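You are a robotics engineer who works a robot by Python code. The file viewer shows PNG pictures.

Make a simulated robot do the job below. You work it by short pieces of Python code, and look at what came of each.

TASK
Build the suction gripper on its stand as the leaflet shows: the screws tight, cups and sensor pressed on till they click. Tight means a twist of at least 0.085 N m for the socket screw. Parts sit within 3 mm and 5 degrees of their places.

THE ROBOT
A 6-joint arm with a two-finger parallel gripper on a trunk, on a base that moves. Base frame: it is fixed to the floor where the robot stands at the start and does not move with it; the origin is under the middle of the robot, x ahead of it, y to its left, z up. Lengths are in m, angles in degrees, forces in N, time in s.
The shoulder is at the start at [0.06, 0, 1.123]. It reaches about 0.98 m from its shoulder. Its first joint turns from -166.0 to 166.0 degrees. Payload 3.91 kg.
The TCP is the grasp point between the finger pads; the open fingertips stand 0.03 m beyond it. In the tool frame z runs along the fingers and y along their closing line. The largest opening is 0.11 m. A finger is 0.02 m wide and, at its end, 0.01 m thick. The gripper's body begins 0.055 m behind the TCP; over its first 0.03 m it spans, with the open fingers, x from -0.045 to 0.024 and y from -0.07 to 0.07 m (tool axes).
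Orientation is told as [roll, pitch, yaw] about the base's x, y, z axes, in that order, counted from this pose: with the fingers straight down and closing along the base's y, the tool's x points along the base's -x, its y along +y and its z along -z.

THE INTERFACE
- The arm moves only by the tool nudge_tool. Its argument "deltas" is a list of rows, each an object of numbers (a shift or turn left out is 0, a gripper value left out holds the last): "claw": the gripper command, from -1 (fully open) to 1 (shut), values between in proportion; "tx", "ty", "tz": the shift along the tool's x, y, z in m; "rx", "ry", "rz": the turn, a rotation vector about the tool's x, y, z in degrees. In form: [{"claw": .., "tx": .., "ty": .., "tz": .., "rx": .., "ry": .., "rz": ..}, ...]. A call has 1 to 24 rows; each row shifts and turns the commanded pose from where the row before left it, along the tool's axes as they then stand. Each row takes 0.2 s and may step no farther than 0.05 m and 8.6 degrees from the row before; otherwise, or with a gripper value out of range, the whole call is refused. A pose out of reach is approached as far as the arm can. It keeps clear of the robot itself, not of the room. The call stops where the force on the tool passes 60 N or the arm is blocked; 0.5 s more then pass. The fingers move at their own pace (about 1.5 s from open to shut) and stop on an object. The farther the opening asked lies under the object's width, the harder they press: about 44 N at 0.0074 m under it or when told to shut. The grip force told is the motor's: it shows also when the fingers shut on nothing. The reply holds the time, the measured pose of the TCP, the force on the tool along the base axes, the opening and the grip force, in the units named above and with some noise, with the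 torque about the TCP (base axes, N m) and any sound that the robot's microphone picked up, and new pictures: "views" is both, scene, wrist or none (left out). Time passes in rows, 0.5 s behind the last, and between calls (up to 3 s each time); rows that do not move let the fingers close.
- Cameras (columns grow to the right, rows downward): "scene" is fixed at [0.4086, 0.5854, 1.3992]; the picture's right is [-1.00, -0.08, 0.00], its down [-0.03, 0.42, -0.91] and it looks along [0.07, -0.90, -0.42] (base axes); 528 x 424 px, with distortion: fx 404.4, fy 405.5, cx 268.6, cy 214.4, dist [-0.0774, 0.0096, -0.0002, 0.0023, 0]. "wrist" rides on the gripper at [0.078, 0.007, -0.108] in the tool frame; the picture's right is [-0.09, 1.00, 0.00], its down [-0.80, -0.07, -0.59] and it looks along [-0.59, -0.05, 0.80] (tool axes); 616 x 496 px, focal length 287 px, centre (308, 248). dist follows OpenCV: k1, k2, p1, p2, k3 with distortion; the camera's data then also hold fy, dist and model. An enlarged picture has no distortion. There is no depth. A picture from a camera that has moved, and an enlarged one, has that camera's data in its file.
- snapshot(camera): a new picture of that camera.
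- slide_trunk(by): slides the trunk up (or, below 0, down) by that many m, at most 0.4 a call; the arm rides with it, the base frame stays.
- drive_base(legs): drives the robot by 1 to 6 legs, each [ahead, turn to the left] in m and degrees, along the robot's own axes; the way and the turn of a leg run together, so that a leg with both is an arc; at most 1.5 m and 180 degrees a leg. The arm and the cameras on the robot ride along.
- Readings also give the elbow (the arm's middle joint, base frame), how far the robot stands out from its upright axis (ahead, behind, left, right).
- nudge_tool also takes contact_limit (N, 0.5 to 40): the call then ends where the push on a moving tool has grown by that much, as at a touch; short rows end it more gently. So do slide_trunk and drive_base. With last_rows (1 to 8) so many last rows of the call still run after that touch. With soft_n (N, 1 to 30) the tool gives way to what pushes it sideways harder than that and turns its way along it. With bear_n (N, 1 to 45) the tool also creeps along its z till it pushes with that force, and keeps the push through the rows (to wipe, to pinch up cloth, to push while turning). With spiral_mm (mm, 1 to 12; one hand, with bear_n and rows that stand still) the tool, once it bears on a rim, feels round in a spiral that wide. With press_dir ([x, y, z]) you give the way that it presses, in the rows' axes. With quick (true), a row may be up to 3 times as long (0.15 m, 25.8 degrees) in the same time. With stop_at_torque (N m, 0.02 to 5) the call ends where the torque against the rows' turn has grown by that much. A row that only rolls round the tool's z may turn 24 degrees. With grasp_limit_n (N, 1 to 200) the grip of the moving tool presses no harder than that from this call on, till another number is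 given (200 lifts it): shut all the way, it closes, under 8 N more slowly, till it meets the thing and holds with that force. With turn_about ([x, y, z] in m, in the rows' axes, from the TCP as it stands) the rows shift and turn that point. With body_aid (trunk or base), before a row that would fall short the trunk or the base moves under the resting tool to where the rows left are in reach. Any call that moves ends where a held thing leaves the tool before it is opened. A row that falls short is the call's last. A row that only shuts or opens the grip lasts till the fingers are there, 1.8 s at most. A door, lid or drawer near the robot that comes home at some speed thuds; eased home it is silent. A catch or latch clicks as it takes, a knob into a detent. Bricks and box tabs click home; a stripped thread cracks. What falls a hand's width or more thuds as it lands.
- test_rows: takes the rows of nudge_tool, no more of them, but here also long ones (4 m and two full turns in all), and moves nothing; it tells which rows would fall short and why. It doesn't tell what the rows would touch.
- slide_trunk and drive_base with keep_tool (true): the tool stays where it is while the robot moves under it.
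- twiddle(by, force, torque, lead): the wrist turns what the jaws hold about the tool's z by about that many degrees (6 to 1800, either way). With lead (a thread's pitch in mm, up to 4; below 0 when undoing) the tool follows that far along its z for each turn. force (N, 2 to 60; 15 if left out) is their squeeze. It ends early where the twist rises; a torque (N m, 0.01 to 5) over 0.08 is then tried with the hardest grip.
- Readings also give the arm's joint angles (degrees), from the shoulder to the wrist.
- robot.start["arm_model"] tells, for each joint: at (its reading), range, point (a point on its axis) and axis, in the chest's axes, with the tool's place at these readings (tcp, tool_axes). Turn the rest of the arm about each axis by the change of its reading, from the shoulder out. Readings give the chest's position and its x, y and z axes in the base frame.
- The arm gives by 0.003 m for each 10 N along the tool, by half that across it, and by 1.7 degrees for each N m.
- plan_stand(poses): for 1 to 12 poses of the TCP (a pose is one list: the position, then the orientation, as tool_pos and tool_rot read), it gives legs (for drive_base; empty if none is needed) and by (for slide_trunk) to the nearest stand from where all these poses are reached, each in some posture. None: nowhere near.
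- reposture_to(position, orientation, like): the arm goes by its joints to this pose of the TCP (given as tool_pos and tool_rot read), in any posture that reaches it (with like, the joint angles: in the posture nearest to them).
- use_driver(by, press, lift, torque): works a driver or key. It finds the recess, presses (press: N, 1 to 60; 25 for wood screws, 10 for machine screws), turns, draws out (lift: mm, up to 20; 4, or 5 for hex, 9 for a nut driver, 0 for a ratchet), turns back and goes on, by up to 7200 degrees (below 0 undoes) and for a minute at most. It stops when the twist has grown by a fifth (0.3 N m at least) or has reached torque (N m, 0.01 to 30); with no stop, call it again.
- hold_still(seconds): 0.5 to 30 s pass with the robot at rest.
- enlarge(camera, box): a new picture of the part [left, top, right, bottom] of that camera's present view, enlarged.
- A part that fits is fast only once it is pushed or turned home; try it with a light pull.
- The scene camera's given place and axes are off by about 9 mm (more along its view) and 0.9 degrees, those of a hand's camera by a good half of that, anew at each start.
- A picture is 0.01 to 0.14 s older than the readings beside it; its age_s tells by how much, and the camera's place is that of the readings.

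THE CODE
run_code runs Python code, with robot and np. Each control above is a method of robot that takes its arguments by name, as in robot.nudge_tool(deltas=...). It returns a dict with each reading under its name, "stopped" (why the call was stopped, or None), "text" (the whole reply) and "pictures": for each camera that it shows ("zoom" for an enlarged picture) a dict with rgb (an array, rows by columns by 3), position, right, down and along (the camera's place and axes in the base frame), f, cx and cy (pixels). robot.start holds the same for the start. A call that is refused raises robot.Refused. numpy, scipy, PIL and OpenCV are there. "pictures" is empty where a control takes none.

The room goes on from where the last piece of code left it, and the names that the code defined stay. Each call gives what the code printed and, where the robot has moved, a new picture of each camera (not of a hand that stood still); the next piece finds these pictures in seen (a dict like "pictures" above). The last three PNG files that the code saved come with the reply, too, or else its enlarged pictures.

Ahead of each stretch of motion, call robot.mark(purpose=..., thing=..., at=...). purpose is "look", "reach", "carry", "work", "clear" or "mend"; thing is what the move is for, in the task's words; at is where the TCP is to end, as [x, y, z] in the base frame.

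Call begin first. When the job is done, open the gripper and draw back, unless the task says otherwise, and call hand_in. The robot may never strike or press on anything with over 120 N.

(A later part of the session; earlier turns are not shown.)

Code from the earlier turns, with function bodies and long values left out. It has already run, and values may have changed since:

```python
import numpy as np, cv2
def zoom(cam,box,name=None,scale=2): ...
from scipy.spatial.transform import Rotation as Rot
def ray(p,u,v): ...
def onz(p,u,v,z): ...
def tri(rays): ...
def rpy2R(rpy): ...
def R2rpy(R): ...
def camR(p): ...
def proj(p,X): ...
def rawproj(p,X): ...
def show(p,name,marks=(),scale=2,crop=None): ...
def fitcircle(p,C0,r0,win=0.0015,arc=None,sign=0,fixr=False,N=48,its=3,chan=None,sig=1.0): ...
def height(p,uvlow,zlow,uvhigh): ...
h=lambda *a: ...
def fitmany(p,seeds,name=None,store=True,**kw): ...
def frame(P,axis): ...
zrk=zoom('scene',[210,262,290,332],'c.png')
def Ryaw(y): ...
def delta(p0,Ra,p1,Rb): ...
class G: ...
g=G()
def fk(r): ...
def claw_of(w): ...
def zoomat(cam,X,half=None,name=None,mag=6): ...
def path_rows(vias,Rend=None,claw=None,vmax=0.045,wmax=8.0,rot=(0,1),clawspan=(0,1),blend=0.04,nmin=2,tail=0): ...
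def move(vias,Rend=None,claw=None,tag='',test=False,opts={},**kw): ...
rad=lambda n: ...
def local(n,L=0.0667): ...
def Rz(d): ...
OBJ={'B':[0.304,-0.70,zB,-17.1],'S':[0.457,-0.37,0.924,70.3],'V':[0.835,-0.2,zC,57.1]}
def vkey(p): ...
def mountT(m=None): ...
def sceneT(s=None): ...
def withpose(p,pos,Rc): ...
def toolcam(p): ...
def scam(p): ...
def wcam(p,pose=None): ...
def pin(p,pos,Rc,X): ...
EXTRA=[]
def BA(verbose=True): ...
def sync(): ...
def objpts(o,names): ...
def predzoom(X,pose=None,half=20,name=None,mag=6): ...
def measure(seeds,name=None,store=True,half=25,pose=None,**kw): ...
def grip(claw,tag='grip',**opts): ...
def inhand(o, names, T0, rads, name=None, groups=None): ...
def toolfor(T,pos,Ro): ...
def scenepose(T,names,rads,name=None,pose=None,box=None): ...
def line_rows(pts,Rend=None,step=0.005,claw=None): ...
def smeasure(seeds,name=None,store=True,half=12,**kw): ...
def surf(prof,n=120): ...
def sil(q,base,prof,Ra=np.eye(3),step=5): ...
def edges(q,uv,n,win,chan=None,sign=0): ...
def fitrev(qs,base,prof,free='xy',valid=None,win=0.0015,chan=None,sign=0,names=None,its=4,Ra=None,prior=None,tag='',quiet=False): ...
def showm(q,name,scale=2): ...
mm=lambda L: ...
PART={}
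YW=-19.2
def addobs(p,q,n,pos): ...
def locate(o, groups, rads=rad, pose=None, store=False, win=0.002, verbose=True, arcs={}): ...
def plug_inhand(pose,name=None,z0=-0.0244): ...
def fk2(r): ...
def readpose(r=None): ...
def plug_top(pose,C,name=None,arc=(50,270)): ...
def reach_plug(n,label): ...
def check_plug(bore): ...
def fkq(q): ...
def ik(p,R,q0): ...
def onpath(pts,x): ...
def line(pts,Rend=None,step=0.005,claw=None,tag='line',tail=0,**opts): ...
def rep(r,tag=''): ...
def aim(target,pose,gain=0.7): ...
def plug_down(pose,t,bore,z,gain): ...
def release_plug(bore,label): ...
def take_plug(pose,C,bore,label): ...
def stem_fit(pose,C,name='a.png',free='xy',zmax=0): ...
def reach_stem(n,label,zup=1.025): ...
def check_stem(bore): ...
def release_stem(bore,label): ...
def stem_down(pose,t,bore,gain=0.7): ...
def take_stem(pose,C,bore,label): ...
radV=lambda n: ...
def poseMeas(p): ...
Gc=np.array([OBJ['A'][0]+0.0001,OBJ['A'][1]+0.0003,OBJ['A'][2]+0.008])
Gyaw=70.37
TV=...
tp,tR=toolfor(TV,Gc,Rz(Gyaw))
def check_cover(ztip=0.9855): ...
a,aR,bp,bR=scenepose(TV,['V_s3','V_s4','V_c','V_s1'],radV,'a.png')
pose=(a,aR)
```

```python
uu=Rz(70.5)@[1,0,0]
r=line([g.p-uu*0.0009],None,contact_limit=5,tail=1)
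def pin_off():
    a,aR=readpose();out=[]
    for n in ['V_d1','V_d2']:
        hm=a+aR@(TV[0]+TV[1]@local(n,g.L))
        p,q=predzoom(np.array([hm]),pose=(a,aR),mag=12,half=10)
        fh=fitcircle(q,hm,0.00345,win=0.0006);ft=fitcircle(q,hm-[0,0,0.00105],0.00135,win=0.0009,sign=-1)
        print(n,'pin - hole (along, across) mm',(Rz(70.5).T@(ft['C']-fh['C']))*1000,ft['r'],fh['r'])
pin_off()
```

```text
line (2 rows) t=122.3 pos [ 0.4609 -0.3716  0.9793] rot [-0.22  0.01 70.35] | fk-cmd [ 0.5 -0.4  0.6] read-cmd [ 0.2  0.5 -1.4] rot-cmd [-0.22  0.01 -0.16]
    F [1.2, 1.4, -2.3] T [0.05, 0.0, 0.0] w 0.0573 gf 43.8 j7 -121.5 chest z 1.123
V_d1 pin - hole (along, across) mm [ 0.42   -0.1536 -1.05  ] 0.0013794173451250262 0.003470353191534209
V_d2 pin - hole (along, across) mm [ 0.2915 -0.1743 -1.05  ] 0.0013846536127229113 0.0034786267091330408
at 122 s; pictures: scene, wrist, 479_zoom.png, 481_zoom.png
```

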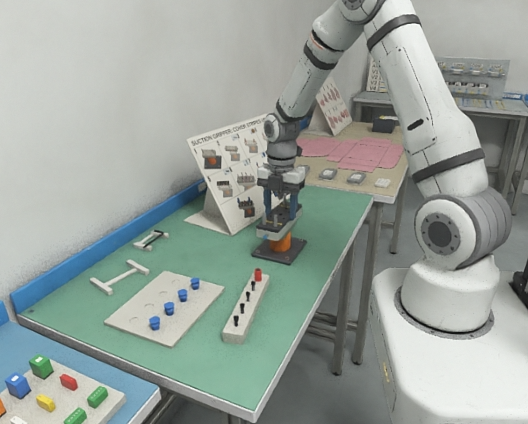

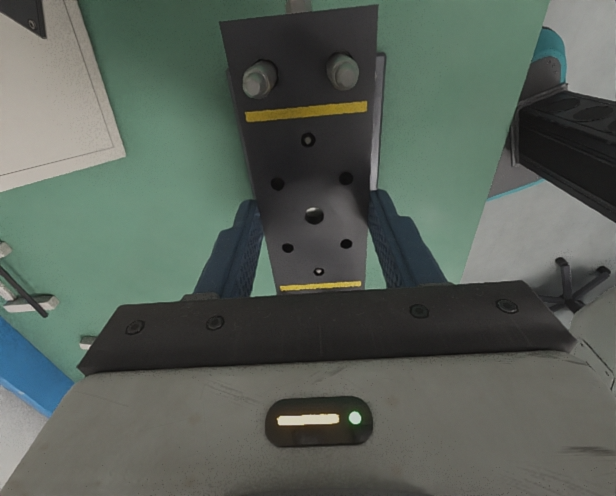

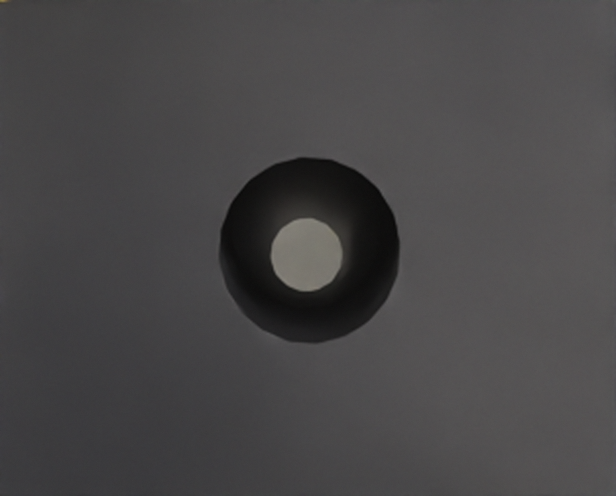

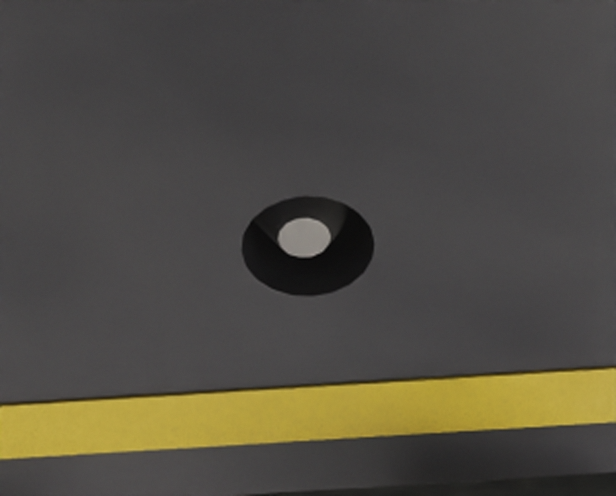

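```python
robot.mark(purpose='clear',thing='cover',at=[0.461,-0.371,1.03])
r=grip(claw_of(0.072))
OBJ['K']=[0.4613,-0.3712,0.9545,70.5]
EXTRA.append(lambda O,P,V:[(O['K'][2]-0.008-O['A'][2])/0.0002])
radK=lambda n:.0056 if '_b' in n else (.00528 if n.endswith('_c') else (.00347 if '_d' in n else .00357))
pose=locate('K',[['K_d2','K_s3','K_s4'],['K_c','K_s1','K_s2','K_d1']],rads=radK,store=True,win=0.0015)
P=objpts('K',['K_s1','K_s2','K_s3','K_c','K_d2'])
o,qs=smeasure({n:(P[n],radK(n)) for n in ['K_s1','K_s2','K_s3','K_c']},'a.png',half=25)
BA()
print(g.views[g.last['clock']][0],R2rpy(g.views[g.last['clock']][1]),g.p)
SCREW=mm([(3,-20),(3,-6),(5,-6),(5,-0.6),(4.4,0)])
qs=scam(zrk)
for n,uv in [('R1',(359,662)),('R2',(435,510)),('R3',(504,371)),('R4',(567,243))]:
    PART[n]=fitrev(qs,onz(qs,*h(*uv),0.8942),SCREW,'xyr',sign=1,valid=lambda X,nn,j:X[:,2]>-0.018,tag=n)['pos']
showm(qs,'b.png')
```

```text
grip t=123.1 pos [ 0.4613 -0.371   0.9785] rot [-0.11  0.   70.53] | fk-cmd [ 0.9  0.2 -0.2] read-cmd [ 0.2  0.4 -1.6] rot-cmd [-0.11  0.    0.02]
    F [0.1, -0.1, -0.3] T [-0.01, -0.01, 0.0] w 0.0722 gf 0.0 j7 -121.5 chest z 1.1231
     ['mean force: [0.42, 0.24, -0.56]']
located [ 0.4612 -0.371   0.9785] [-0.09 -0.02 70.43] shift [-0.07  0.03  0.42] [-0.   -0.01 -0.04] n 7 cost 0.5
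K_s1 [ 0.4839 -0.3583  0.9545] d=6.77 res=0.140
K_s2 [ 0.4519 -0.3471  0.9545] d=7.04 res=0.100
K_s3 [ 0.4706 -0.3962  0.9545] d=6.90 res=0.139
K_c [ 0.4612 -0.3717  0.9545] d=10.32 res=0.112
cost 50.9 n 639 mount mm [ 1.4212 -4.2385 -2.0341] ± [0.27 0.16 0.62] deg [-0.3205  0.3118 -0.0897] ± [0.04 0.05 0.04]
scene mm [ 8.8092 -6.2878  2.2197] deg [-0.0276 -0.0509 -0.0039] L 0.067 fing [-0.373   0.4549  0.0257]
B [  0.3054  -0.7064   0.8717 -16.9933] ± [0.37 0.31 0.69]
S [ 0.4614 -0.3708  0.9246 70.4681] ± [0.26 0.31 0.66]
V [ 0.8399 -0.2003  0.8696 57.1283] ± [0.38 0.46 0.68]
A [ 0.461  -0.3714  0.9466 70.7511] ± [0.25 0.17 0.64]
K [ 0.4612 -0.3715  0.9546 70.5466] ± [0.26 0.36 0.62]
wrist rms px 0.11 []
scene rms px 0.14 []
fing rms px 1.43 []
[ 0.4612 -0.3713  0.9785] [-0.0913 -0.024  70.4715] [ 0.4604 -0.3712  0.9787]
R1 [ 0.5288 -0.0316  0.8942] shift [ 0.18 -0.39 -0.  ] dr -0.13 tilt [-0. -0.] res mm [0.048] n [25]
R2 [ 0.5221 -0.0712  0.8942] shift [ 0.3  -0.62  0.  ] dr -0.11 tilt [0. 0.] res mm [0.043] n [25]
R3 [ 0.5155 -0.1106  0.8942] shift [ 0.37 -0.85  0.  ] dr -0.11 tilt [ 0. -0.] res mm [0.037] n [24]
R4 [ 0.5089 -0.1501  0.8942] shift [ 0.32 -1.12  0.  ] dr -0.10 tilt [0. 0.] res mm [0.035] n [23]
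at 123 s; pictures: scene, wrist, a.png, b.png
```

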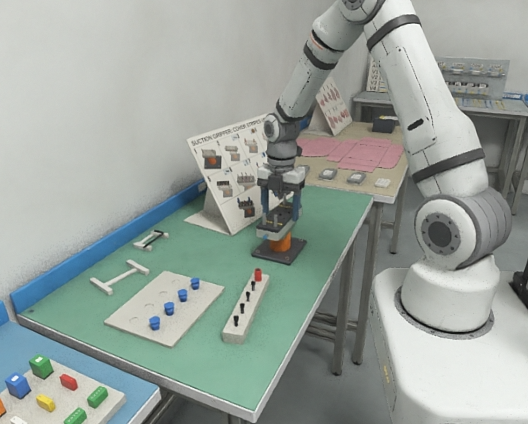

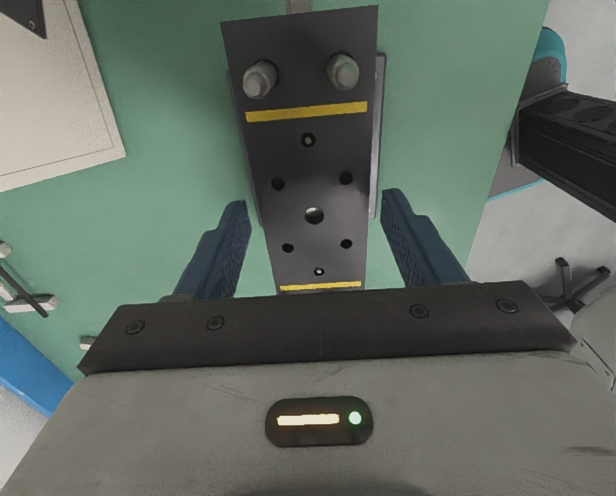

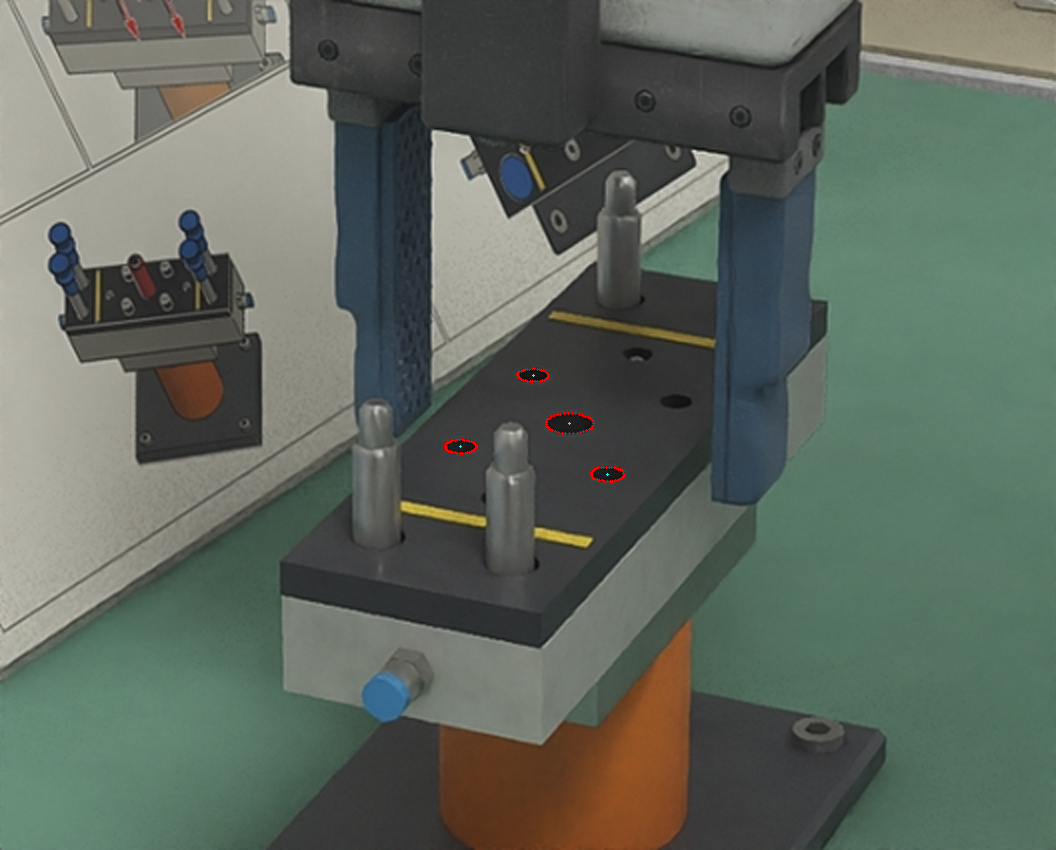

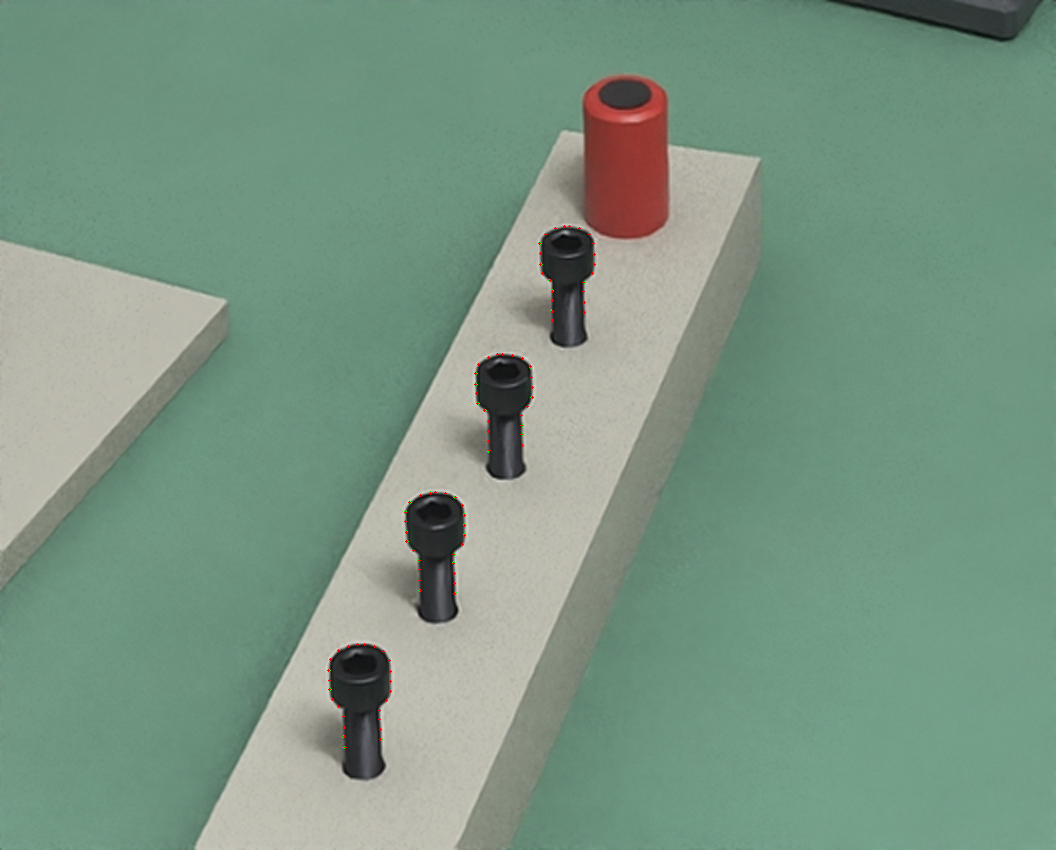

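```python
FT=0.0310
K=objpts('K',['K_s1','K_s2','K_s3','K_s4','K_c','K_b1','K_b2','K_b3','K_b4'])
SCREW=mm([(2.95,-20),(2.95,-6),(4.95,-6),(4.95,-0.6),(4.35,0)])
def reach_screw(n,label,zup=1.055):
    P=PART[n]
    robot.mark(purpose='reach',thing=label,at=[P[0],P[1],0.920])
    r=move([[g.p[0],g.p[1],zup],[P[0],P[1],1.0],[P[0],P[1],0.931]],Ryaw(YW),claw_of(0.020),rot=(0.15,0.9),clawspan=(0.25,1),blend=0.035)
    pose=readpose();print('pose',pose[0],R2rpy(pose[1]))
    p,q=predzoom(np.array([P,P-[0,0,0.02]]),pose=pose,mag=8,half=15)
    f=fitrev(q,P,SCREW,'xy',sign=1,win=0.003,valid=lambda X,nn,j:X[:,2]>-0.018,tag='wrist')
    qs=scam(zrk)
    f2=fitrev([q,qs],f['pos'],SCREW,'xyzrt',sign=1,win=0.001,valid=lambda X,nn,j:X[:,2]>-0.018,tag='both')
    showm(q,'a.png')
    return pose,f,f2
pose,f,f2=reach_screw('R4','first screw')
```

```text
(18 rows) t=127.2 pos [ 0.5101 -0.1498  0.93  ] rot [ -0.06  -0.4  -19.4 ] | fk-cmd [ 1.2  0.3 -1. ] read-cmd [ 0.7  0.3 -1.6] rot-cmd [-0.06 -0.4  -0.2 ]
    F [-1.4, 0.1, 0.5] T [0.02, 0.0, 0.0] w 0.0204 gf 0.0 j7 -3.6 chest z 1.1231
pose [ 0.5099 -0.1497  0.9298] [ -0.0682  -0.4013 -19.3768]
wrist [ 0.509  -0.1499  0.8942] shift [ 0.09  0.12 -0.  ] dr -0.00 tilt [-0.  0.] res mm [0.046] n [81]
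both [ 0.509  -0.1499  0.8943] shift [-0.03  0.02  0.13] dr -0.05 tilt [-0.   0.3] res mm [0.026, 0.067] n [82, 23]
at 127 s; pictures: scene, wrist, a.png
```

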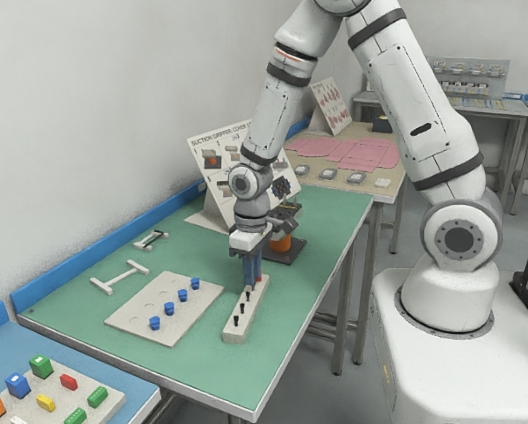

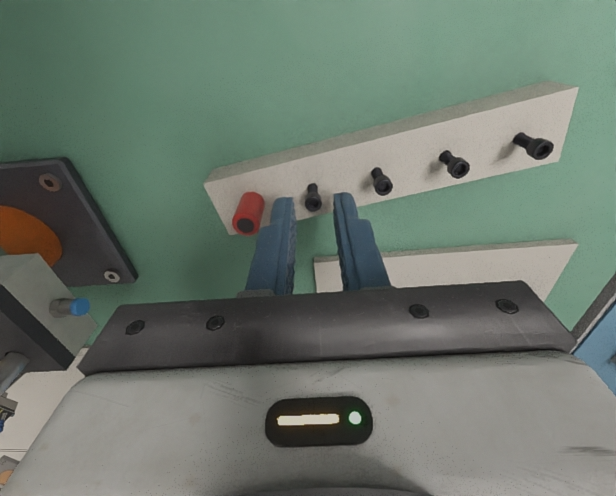

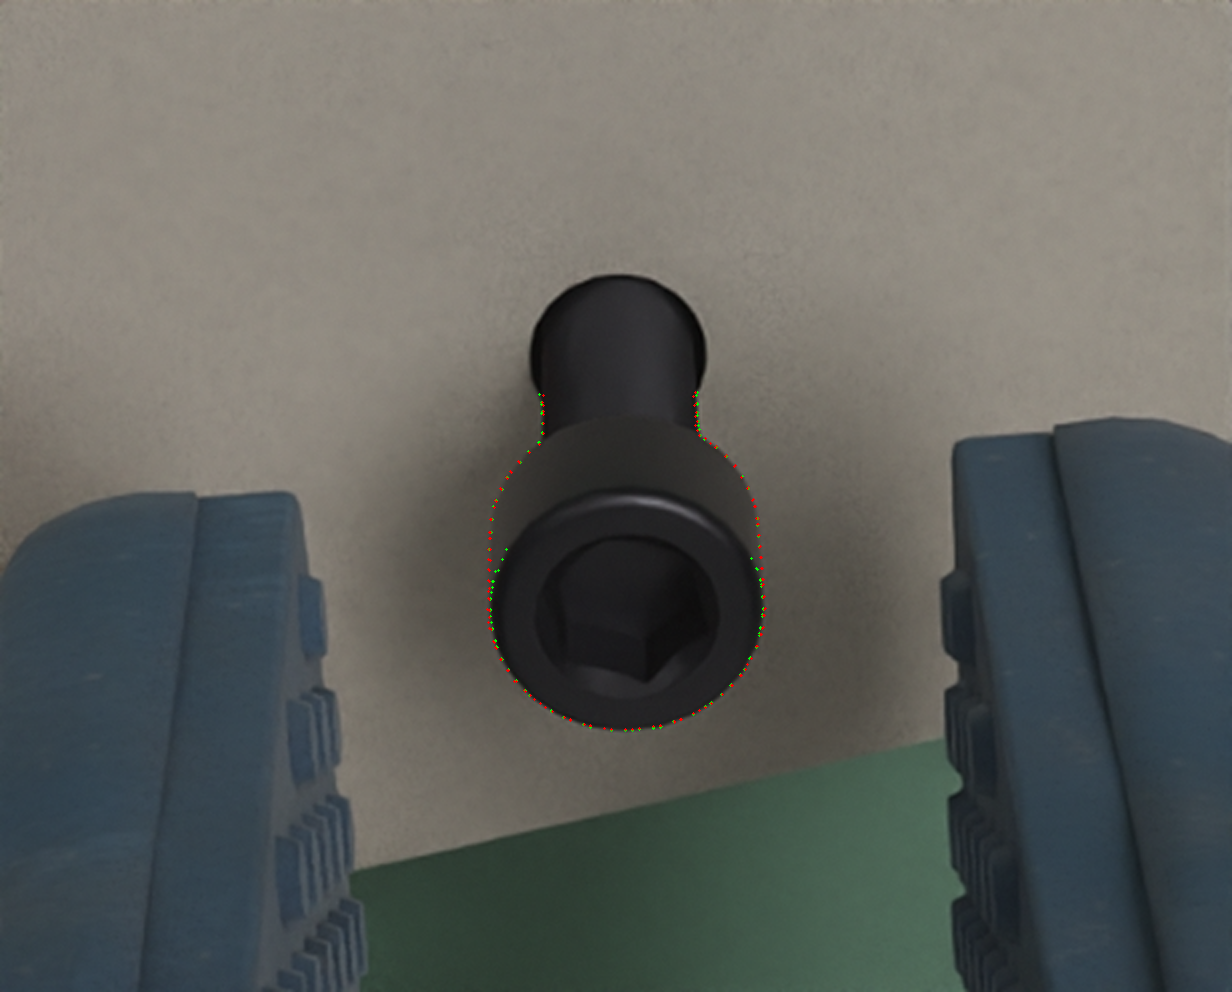

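```python
def take_screw(pose,C,hole,label,zh=1.032):
    r=line([aim([C[0],C[1],C[2]+0.0265],pose,0.65)],Ryaw(YW),contact_limit=4)
    r=grip(1.0,grasp_limit_n=25)
    assert 0.007<r['gripper_width']<0.011
    T=K[hole]
    robot.mark(purpose='carry',thing=label+' into its hole',at=[T[0],T[1],0.993])
    mid=np.array([g.p[0],g.p[1]]);mid=T[:2]+(mid-T[:2])*((-0.265-T[1])/(mid[1]-T[1]))
    r=move([[g.p[0],g.p[1],1.0],[mid[0],mid[1],1.075],[T[0],T[1],1.075],[T[0],T[1],zh]],Ryaw(YW),blend=0.035)
take_screw(pose,f2['pos'],'K_s3','first screw')
pose=locate('K',[['K_s4','K_c'],['K_s1','K_s2']],rads=radK,win=0.002)
C=pose[0]+pose[1]@[0,0,0.0265]
pw,qw=predzoom(np.array([C,C-[0,0,0.045]]),pose=pose,mag=8,half=15,name='a.png')
ps=zoomat('scene',np.array([C-[0,0,0.025]])-g.sc[:3],name='b.png',mag=12)
```

```text
line (2 rows) t=128.1 pos [ 0.5098 -0.1499  0.9212] rot [ -0.13  -0.28 -19.21] | fk-cmd [ 1.4  0.2 -0.4] read-cmd [ 1.5 -0.3 -0.8] rot-cmd [-0.13 -0.28 -0.01]
    F [0.2, 0.0, 0.2] T [-0.04, 0.02, -0.02] w 0.0204 gf 0.0 j7 -3.6 chest z 1.1231
grip t=129.4 pos [ 0.5094 -0.1499  0.9213] rot [ -0.15  -0.19 -19.12] | fk-cmd [ 1.1  0.3 -0.3] read-cmd [ 1.3 -0.4 -0.6] rot-cmd [-0.15 -0.19  0.08]
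    F [0.1, -0.1, 0.6] T [-0.01, 0.02, -0.02] w 0.0081 gf 29.1 j7 -3.6 chest z 1.1231
     ['mean force: [-0.05, -0.19, 0.14]']
 (12 rows) t=132.2 pos [ 0.4711 -0.396   1.0314] rot [ -0.12  -0.16 -19.19] | fk-cmd [ 0.6  0.1 -0.6] read-cmd [-0.2 -0.2 -1.7] rot-cmd [-0.12 -0.16  0.01]
    F [-0.7, 0.8, -0.3] T [-0.02, 0.02, 0.01] w 0.0081 gf 28.7 j7 -32.6 chest z 1.1231
located [ 0.4712 -0.396   1.0315] [ -0.12  -0.21 -19.16] shift [0.2  0.07 0.12] [0.   0.   0.03] n 4 cost 0.4
at 132 s; pictures: scene, wrist, a.png, b.png
```

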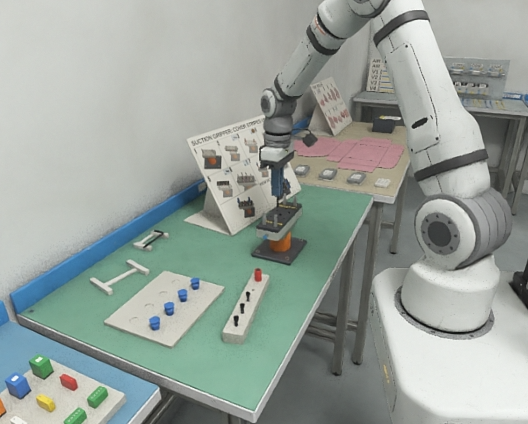

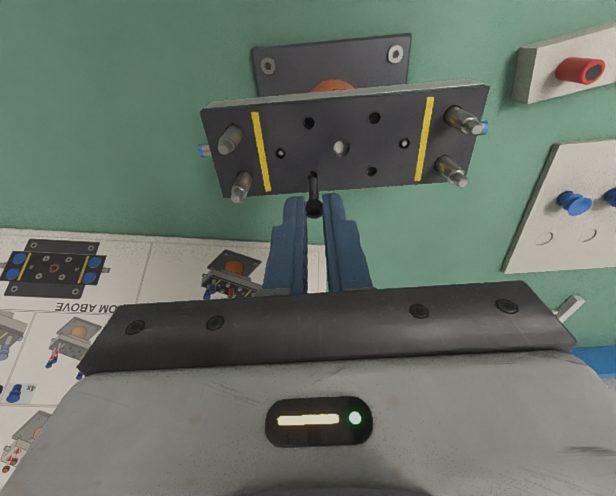

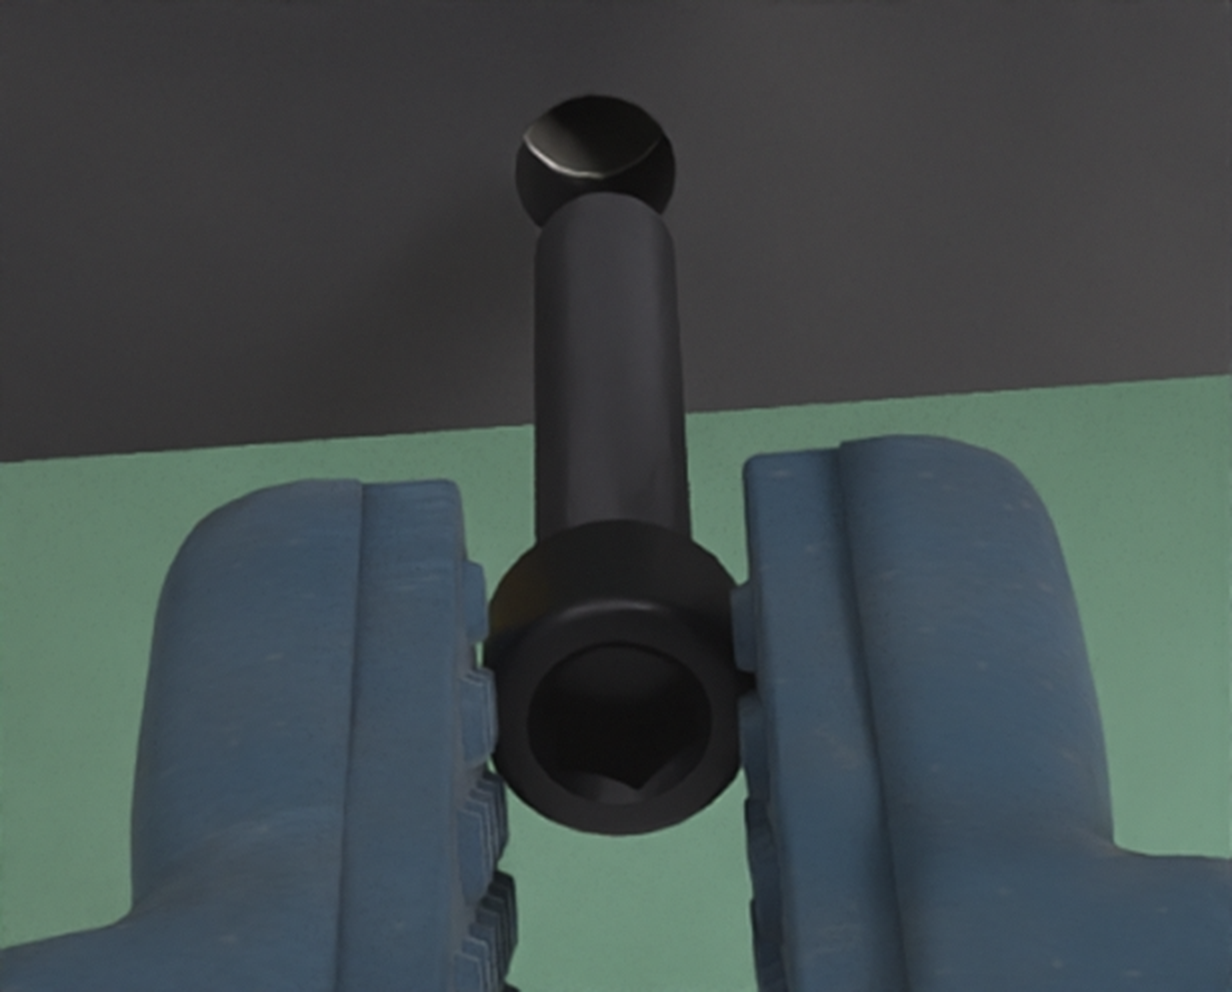

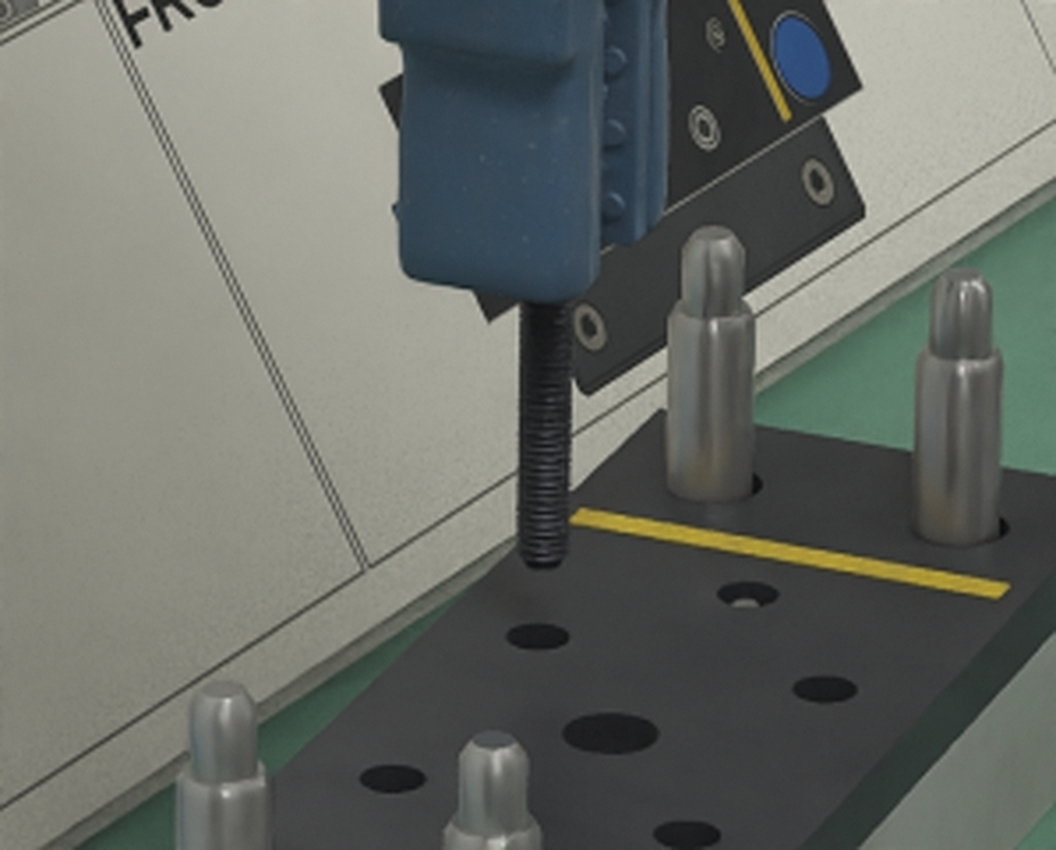

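```python
qs=scam(ps)
def SC(Ls): return mm([(2.4,-6-Ls),(2.98,-5.4-Ls),(2.98,-6),(4.92,-6),(4.92,-0.6),(4.35,0)])
def vscrew(X,nn,j):
    if j==0: return (X[:,2]<-0.0065)|(abs(nn[:,1])>0.55)
    return X[:,2]<-0.016
for Ls in [34,35,36]:
    qw.pop('_marks',None);qs.pop('_marks',None)
    f=fitrev([qw,qs],C+[-0.0003,0,0],SC(Ls),'xyzt',win=0.0012,valid=vscrew,tag=str(Ls),its=5)
    tip=f['pos']+f['R']@[0,0,-0.006-Ls/1000];print('   tip - hole mm',(tip-K['K_s3'])*1000,'head in tool',pose[1].T@(f['pos']-pose[0])*1000)
    if Ls==35: showm(qw,'a.png');showm(qs,'b.png')
```

```text
34 [ 0.4698 -0.3956  1.005 ] shift [-1.09  0.41  0.03] dr -0.00 tilt [ 0.2 -0.1] res mm [0.01, 0.159] n [111, 45]
   tip - hole mm [-0.6573  0.5268 10.4449] head in tool [ 1.4458 -0.0732 26.4677]
35 [ 0.4693 -0.3954  1.0058] shift [-1.59  0.6   0.85] dr -0.00 tilt [-0.2 -0.9] res mm [0.011, 0.112] n [110, 46]
   tip - hole mm [-0.5524  0.4855 10.2777] head in tool [ 1.982  -0.0554 25.6384]
36 [ 0.4691 -0.3954  1.0061] shift [-1.78  0.68  1.12] dr -0.00 tilt [-0.4 -1.5] res mm [0.014, 0.166] n [109, 49]
   tip - hole mm [-0.2818  0.3781  9.5539] head in tool [ 2.1816 -0.0444 25.3721]
at 132 s; pictures: a.png, b.png
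```

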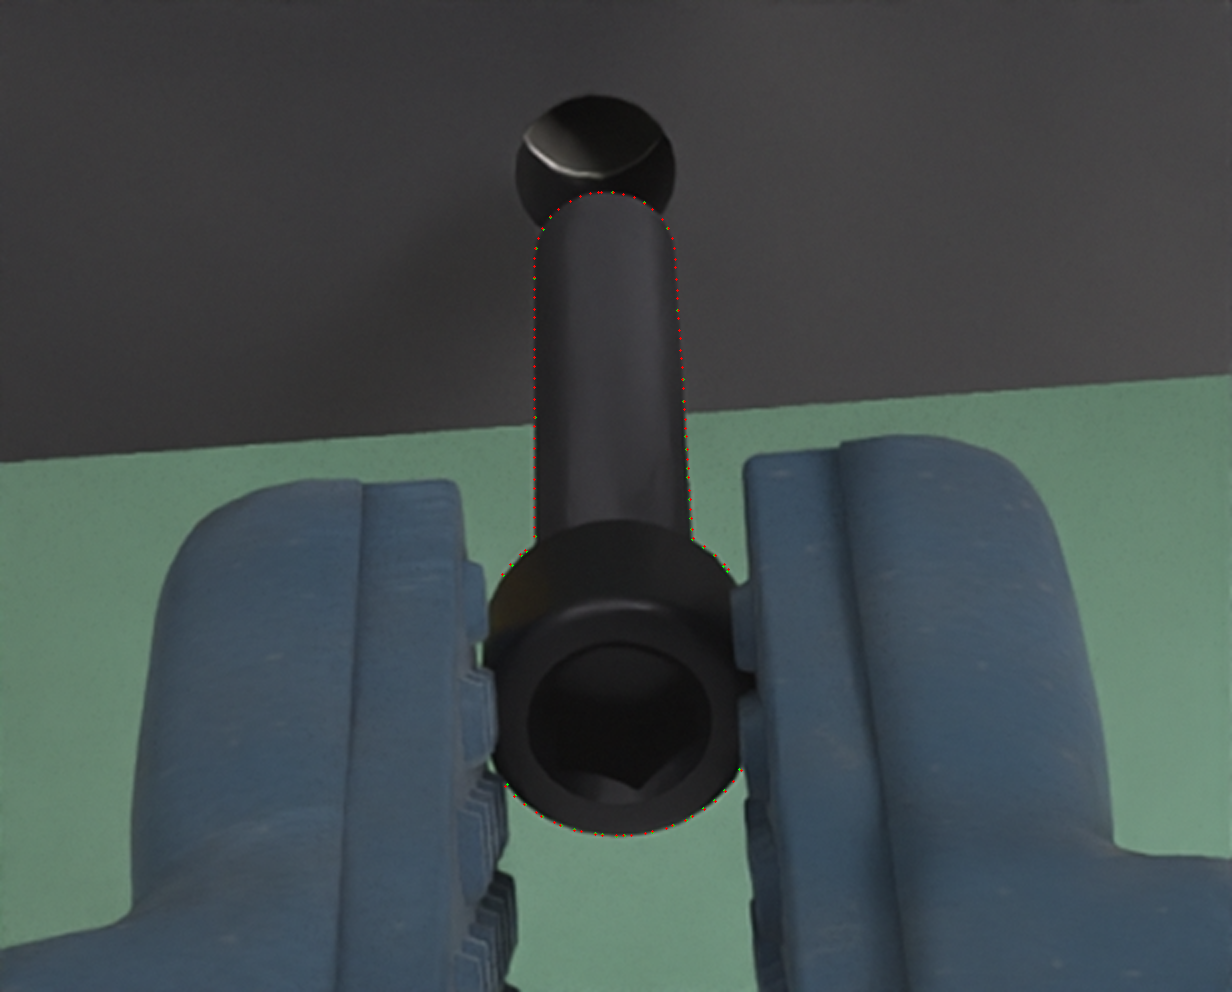

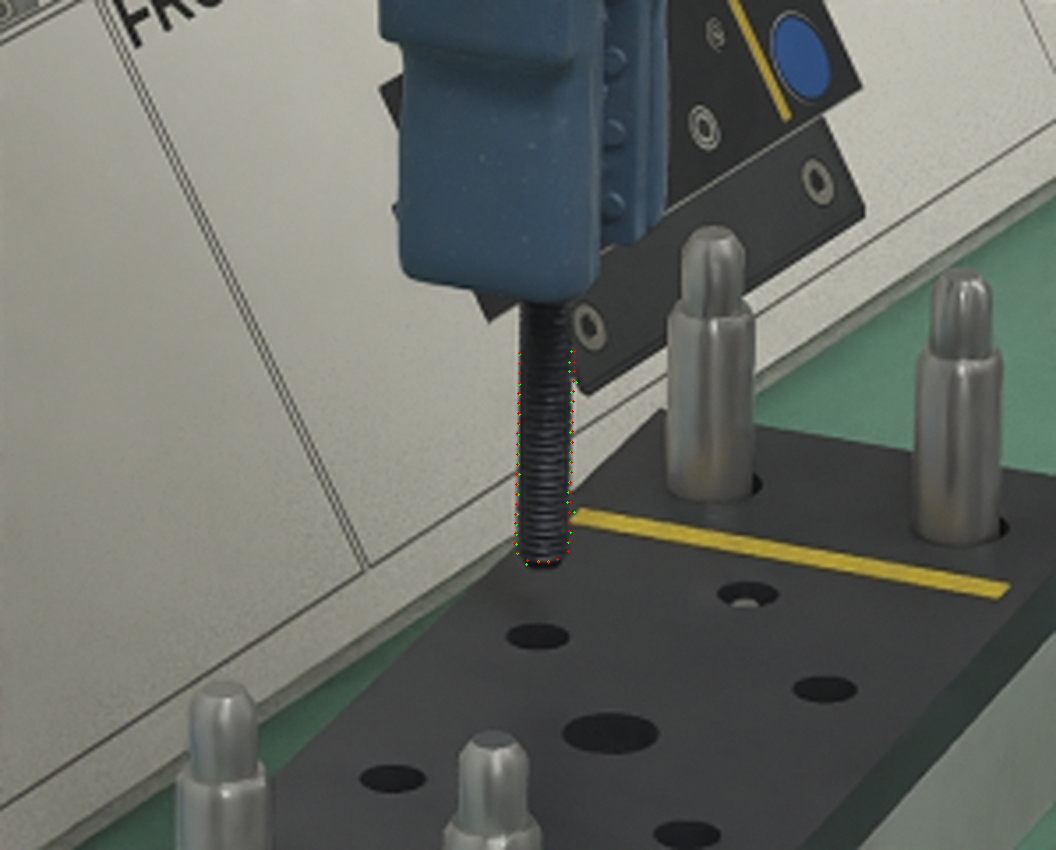

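```python
SCR=mm([(2.2,-41),(2.98,-39.6),(2.98,-6),(4.92,-6),(4.92,-0.6),(4.35,0)])
Sh=objpts('S',['S_s1','S_s2','S_s3','S_s4'])
THR={'K_s3':Sh['S_s1'],'K_s4':Sh['S_s2'],'K_s1':Sh['S_s3'],'K_s2':Sh['S_s4']}
print({k:np.round((v-K[k])[:2]*1000,2) for k,v in THR.items()})
def screw_fit(pose,z0=0.0265):
    C=pose[0]+pose[1]@[0.0005,0,z0]
    pw,qw=predzoom(np.array([C,C-[0,0,0.045]]),pose=pose,mag=8,half=15)
    qs=scam(zoomat('scene',np.array([C-[0,0,0.025]])-g.sc[:3],mag=12))
    f=fitrev([qw,qs],C,SCR,'xyzt',win=0.0015,valid=lambda X,nn,j:vscrew(X,nn,j)&((X[:,2]>-0.0397)|(j==0)),its=5,prior={2:0.0005},tag='screw')
    showm(qw,'a.png');showm(qs,'b.png')
    tip=f['pos']+f['R']@[0,0,-0.041]
    return pose[1].T@(f['pos']-pose[0]),pose[1].T@(tip-pose[0])
th,tt=screw_fit(pose);print(th*1000,tt*1000)
def screw_down(pose,th,tt,hole,gain=0.65):
    T=(2*K[hole]+THR[hole])/3;tp=T-pose[1]@tt
    z0=K[hole][2]+tt[2]
    tq=THR[hole]*0.6+K[hole]*0.4-pose[1]@((tt+th)/2)
    return line([aim([tp[0],tp[1],min(z0+0.003,pose[0][2]-0.001)],pose,gain),aim([tp[0],tp[1],z0-0.01],pose,gain),aim([tq[0],tq[1],z0-0.033],pose,gain*0.7)],Ryaw(YW),contact_limit=4,step=0.004)
r=screw_down(pose,th,tt,'K_s3')
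pose=locate('K',[['K_s4','K_c'],['K_s1','K_s2']],rads=radK,win=0.002)
print('tip z over stand top mm',(pose[0][2]-tt[2]-OBJ['S'][2])*1000)
C=pose[0]+pose[1]@th
pw,qw=predzoom(np.array([C,C-[0,0,0.01]]),pose=pose,mag=8,half=15,name='a.png')
ps=zoomat('scene',np.array([C-[0,0,0.005]])-g.sc[:3],name='b.png',mag=12)
```

```text
{'K_s3': array([0.21, 0.69]), 'K_s4': array([0.22, 0.74]), 'K_s1': array([0.26, 0.68]), 'K_s2': array([0.27, 0.72])}
screw [ 0.4696 -0.3956  1.0053] shift [-1.11  0.32  0.3 ] dr -0.00 tilt [ 0.1 -0.4] res mm [0.016, 0.094] n [112, 40]
[ 1.6552 -0.0605 26.1993] [ 1.5704  0.1544 67.1987]
line (12 rows) t=135.3 pos [ 0.4722 -0.3959  0.9916] rot [ -0.11  -0.16 -19.19] | fk-cmd [0.4 0.2 2.6] read-cmd [0.  0.4 1.8] rot-cmd [-0.11 -0.16  0.01]
    F [1.0, -0.1, 1.5] T [-0.03, 0.0, 0.0] w 0.0078 gf 25.8 j7 -32.5 chest z 1.123
     ["stopped in row 12: the force on the tool changed by as much as was asked; the commanded pose now lies on the row's line, as far along as the tool got"]
located [ 0.4725 -0.3961  0.9917] [ -0.17  -0.2  -19.15] shift [ 0.3  -0.18  0.15] [-0.   -0.    0.05] n 4 cost 0.7
tip z over stand top mm -0.05555776378851629
at 135 s; pictures: scene, wrist, a.png, b.png
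```

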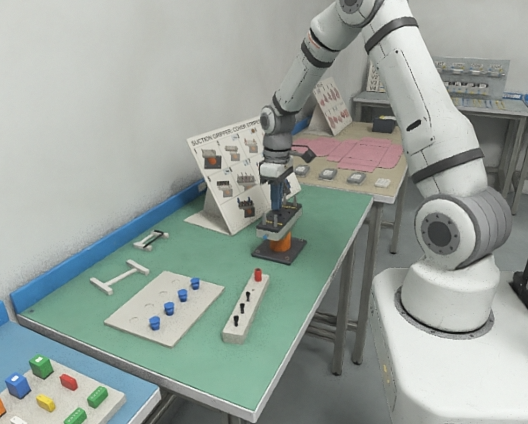

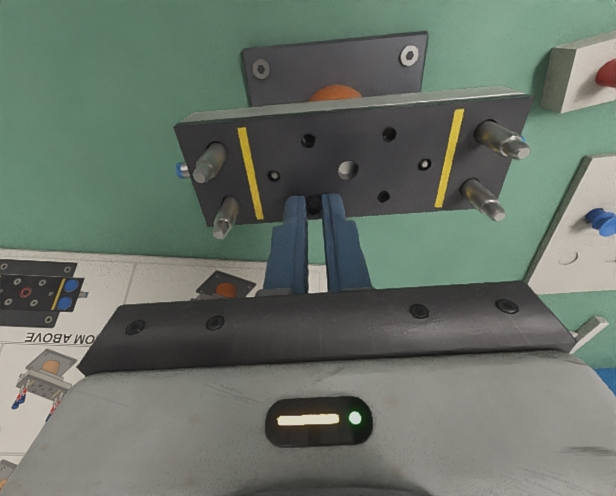

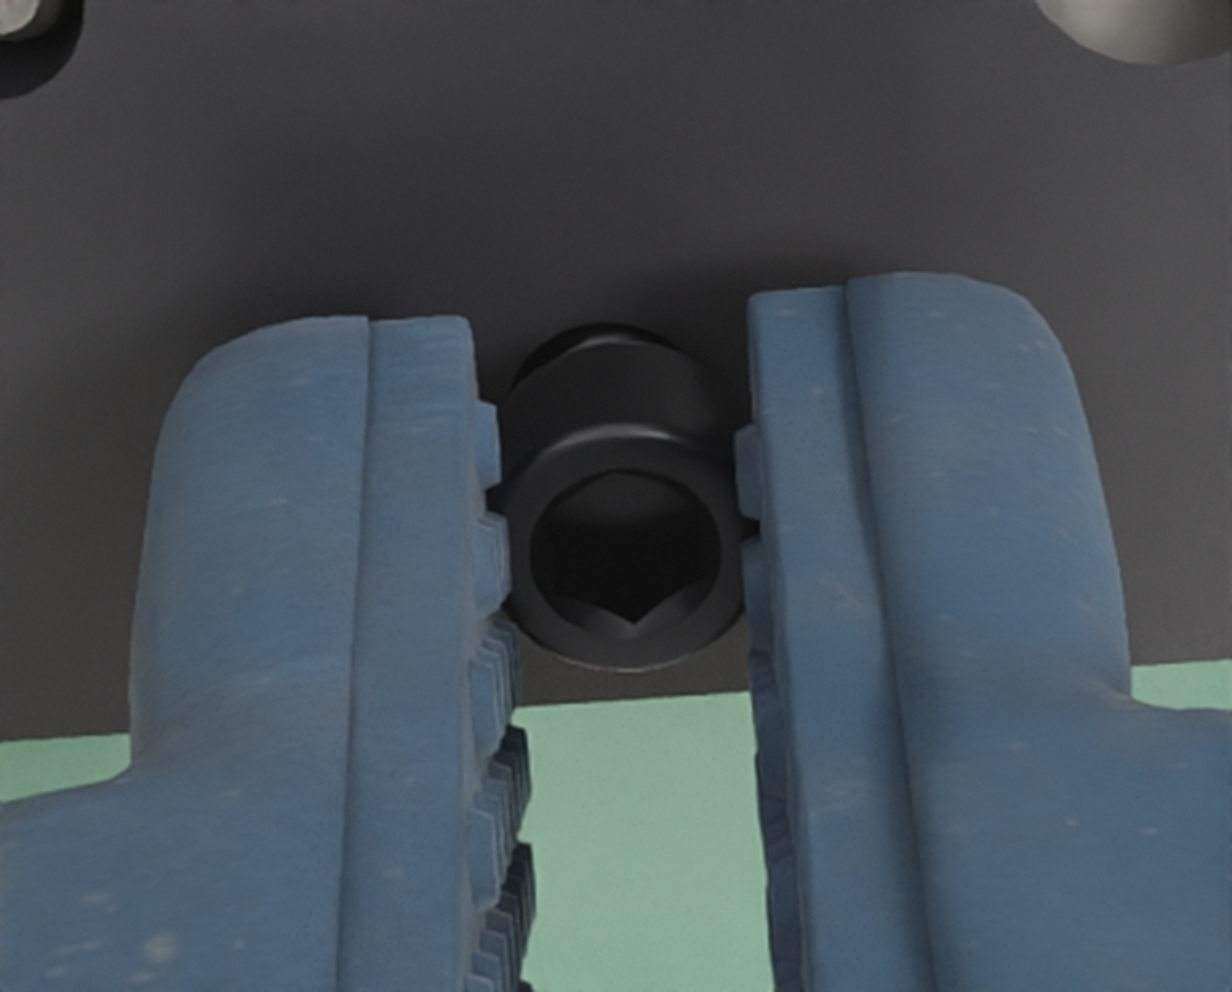

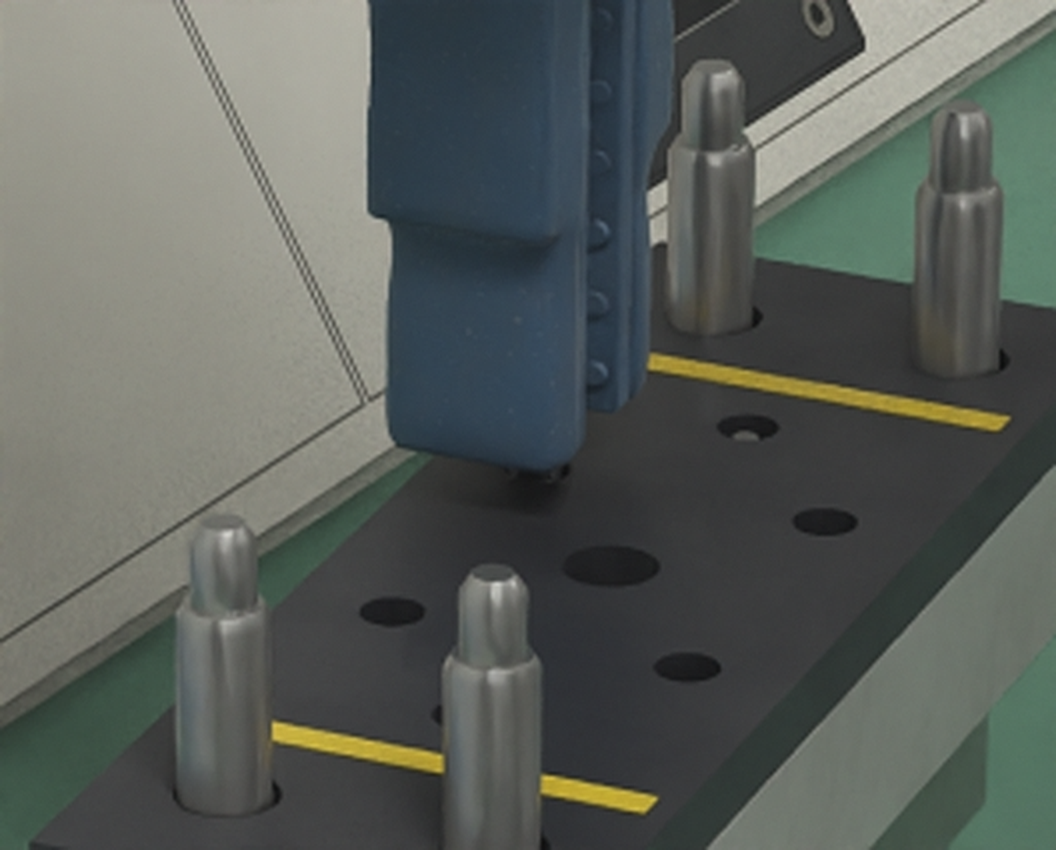

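```python
def head(pose,hole,zguess,name='a.png'):
    ax=THR[hole]*0.6+K[hole]*0.4;C=np.array([ax[0],ax[1],zguess])
    p,q=predzoom(np.array([C,C-[0,0,0.006]]),pose=pose,mag=9,half=15)
    f=min((fitcircle(q,C+[0,0,dz],0.0033,win=0.0007,N=48,fixr=True,sign=1) for dz in(-.002,-.001,0,.001,.002)),key=lambda f:f['res'])
    f=fitcircle(q,f['C'],0.0033,win=0.0003,N=72,sign=1)
    o,d=ray(q,*f['uv']);t=((ax-o)[:2]@d[:2])/(d[:2]@d[:2]);X=o+t*d
    print('head: r %.3f at z %.4f res %.3f | on axis: top over cover %.2f mm, side miss %.2f mm'%(f['r']*1000,f['C'][2],f['res']*1000,(X[2]-K[hole][2])*1000,np.linalg.norm((X-ax)[:2])*1000),'| r there %.3f'%(f['r']*1000*t/np.linalg.norm(f['C']-o)))
    show(q,name,[(f['ring'],(255,0,0))]);return X
head(pose,'K_s3',pose[0][2]-th[2])
robot.mark(purpose='work',thing='first screw: turn it in',at=[THR['K_s3'][0],THR['K_s3'][1],0.987])
ax=THR['K_s3']*0.7+K['K_s3']*0.3
r=grip(claw_of(0.017))
r=line([aim([ax[0],ax[1],0.9915],pose,0.6)],None)
pose=locate('K',[['K_s4','K_c'],['K_s1','K_s2']],rads=radK,win=0.002)
X=head(pose,'K_s3',0.9656);print('tool-axis off mm',(pose[0]+pose[1]@[0,0,0.028]-ax)[:2]*1000)
```

```text
head: r 3.284 at z 0.9645 res 0.021 | on axis: top over cover 10.29 mm, side miss 0.04 mm | r there 3.276
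grip t=135.8 pos [ 0.4722 -0.3959  0.9915] rot [ -0.11  -0.16 -19.19] | fk-cmd [ 0.4  0.2 -0. ] read-cmd [ 0.1  0.4 -1.1] rot-cmd [-0.11 -0.16  0.01]
    F [0.8, -0.1, -0.3] T [-0.01, 0.01, -0.02] w 0.0169 gf 0.3 j7 -32.5 chest z 1.123
     ['mean force: [-0.03, 0.05, 0.22]']
line (1 rows) t=136.4 pos [ 0.4717 -0.3953  0.9925] rot [ -0.17  -0.25 -19.19] | fk-cmd [1.5 0.3 1.1] read-cmd [-0.3  0.   1.3] rot-cmd [-0.17 -0.25  0.01]
    F [0.3, -0.1, 0.2] T [0.02, -0.02, -0.01] w 0.0169 gf 0.1 j7 -32.5 chest z 1.123
located [ 0.4714 -0.3949  0.9924] [ -0.18  -0.23 -19.16] shift [ 0.28  0.46 -0.04] [ 0.   -0.    0.03] n 4 cost 0.7
head: r 3.278 at z 0.9636 res 0.015 | on axis: top over cover 10.18 mm, side miss 0.04 mm | r there 3.251
tool-axis off mm [0.7953 0.5194]
at 136 s; pictures: scene, wrist, a.png
```

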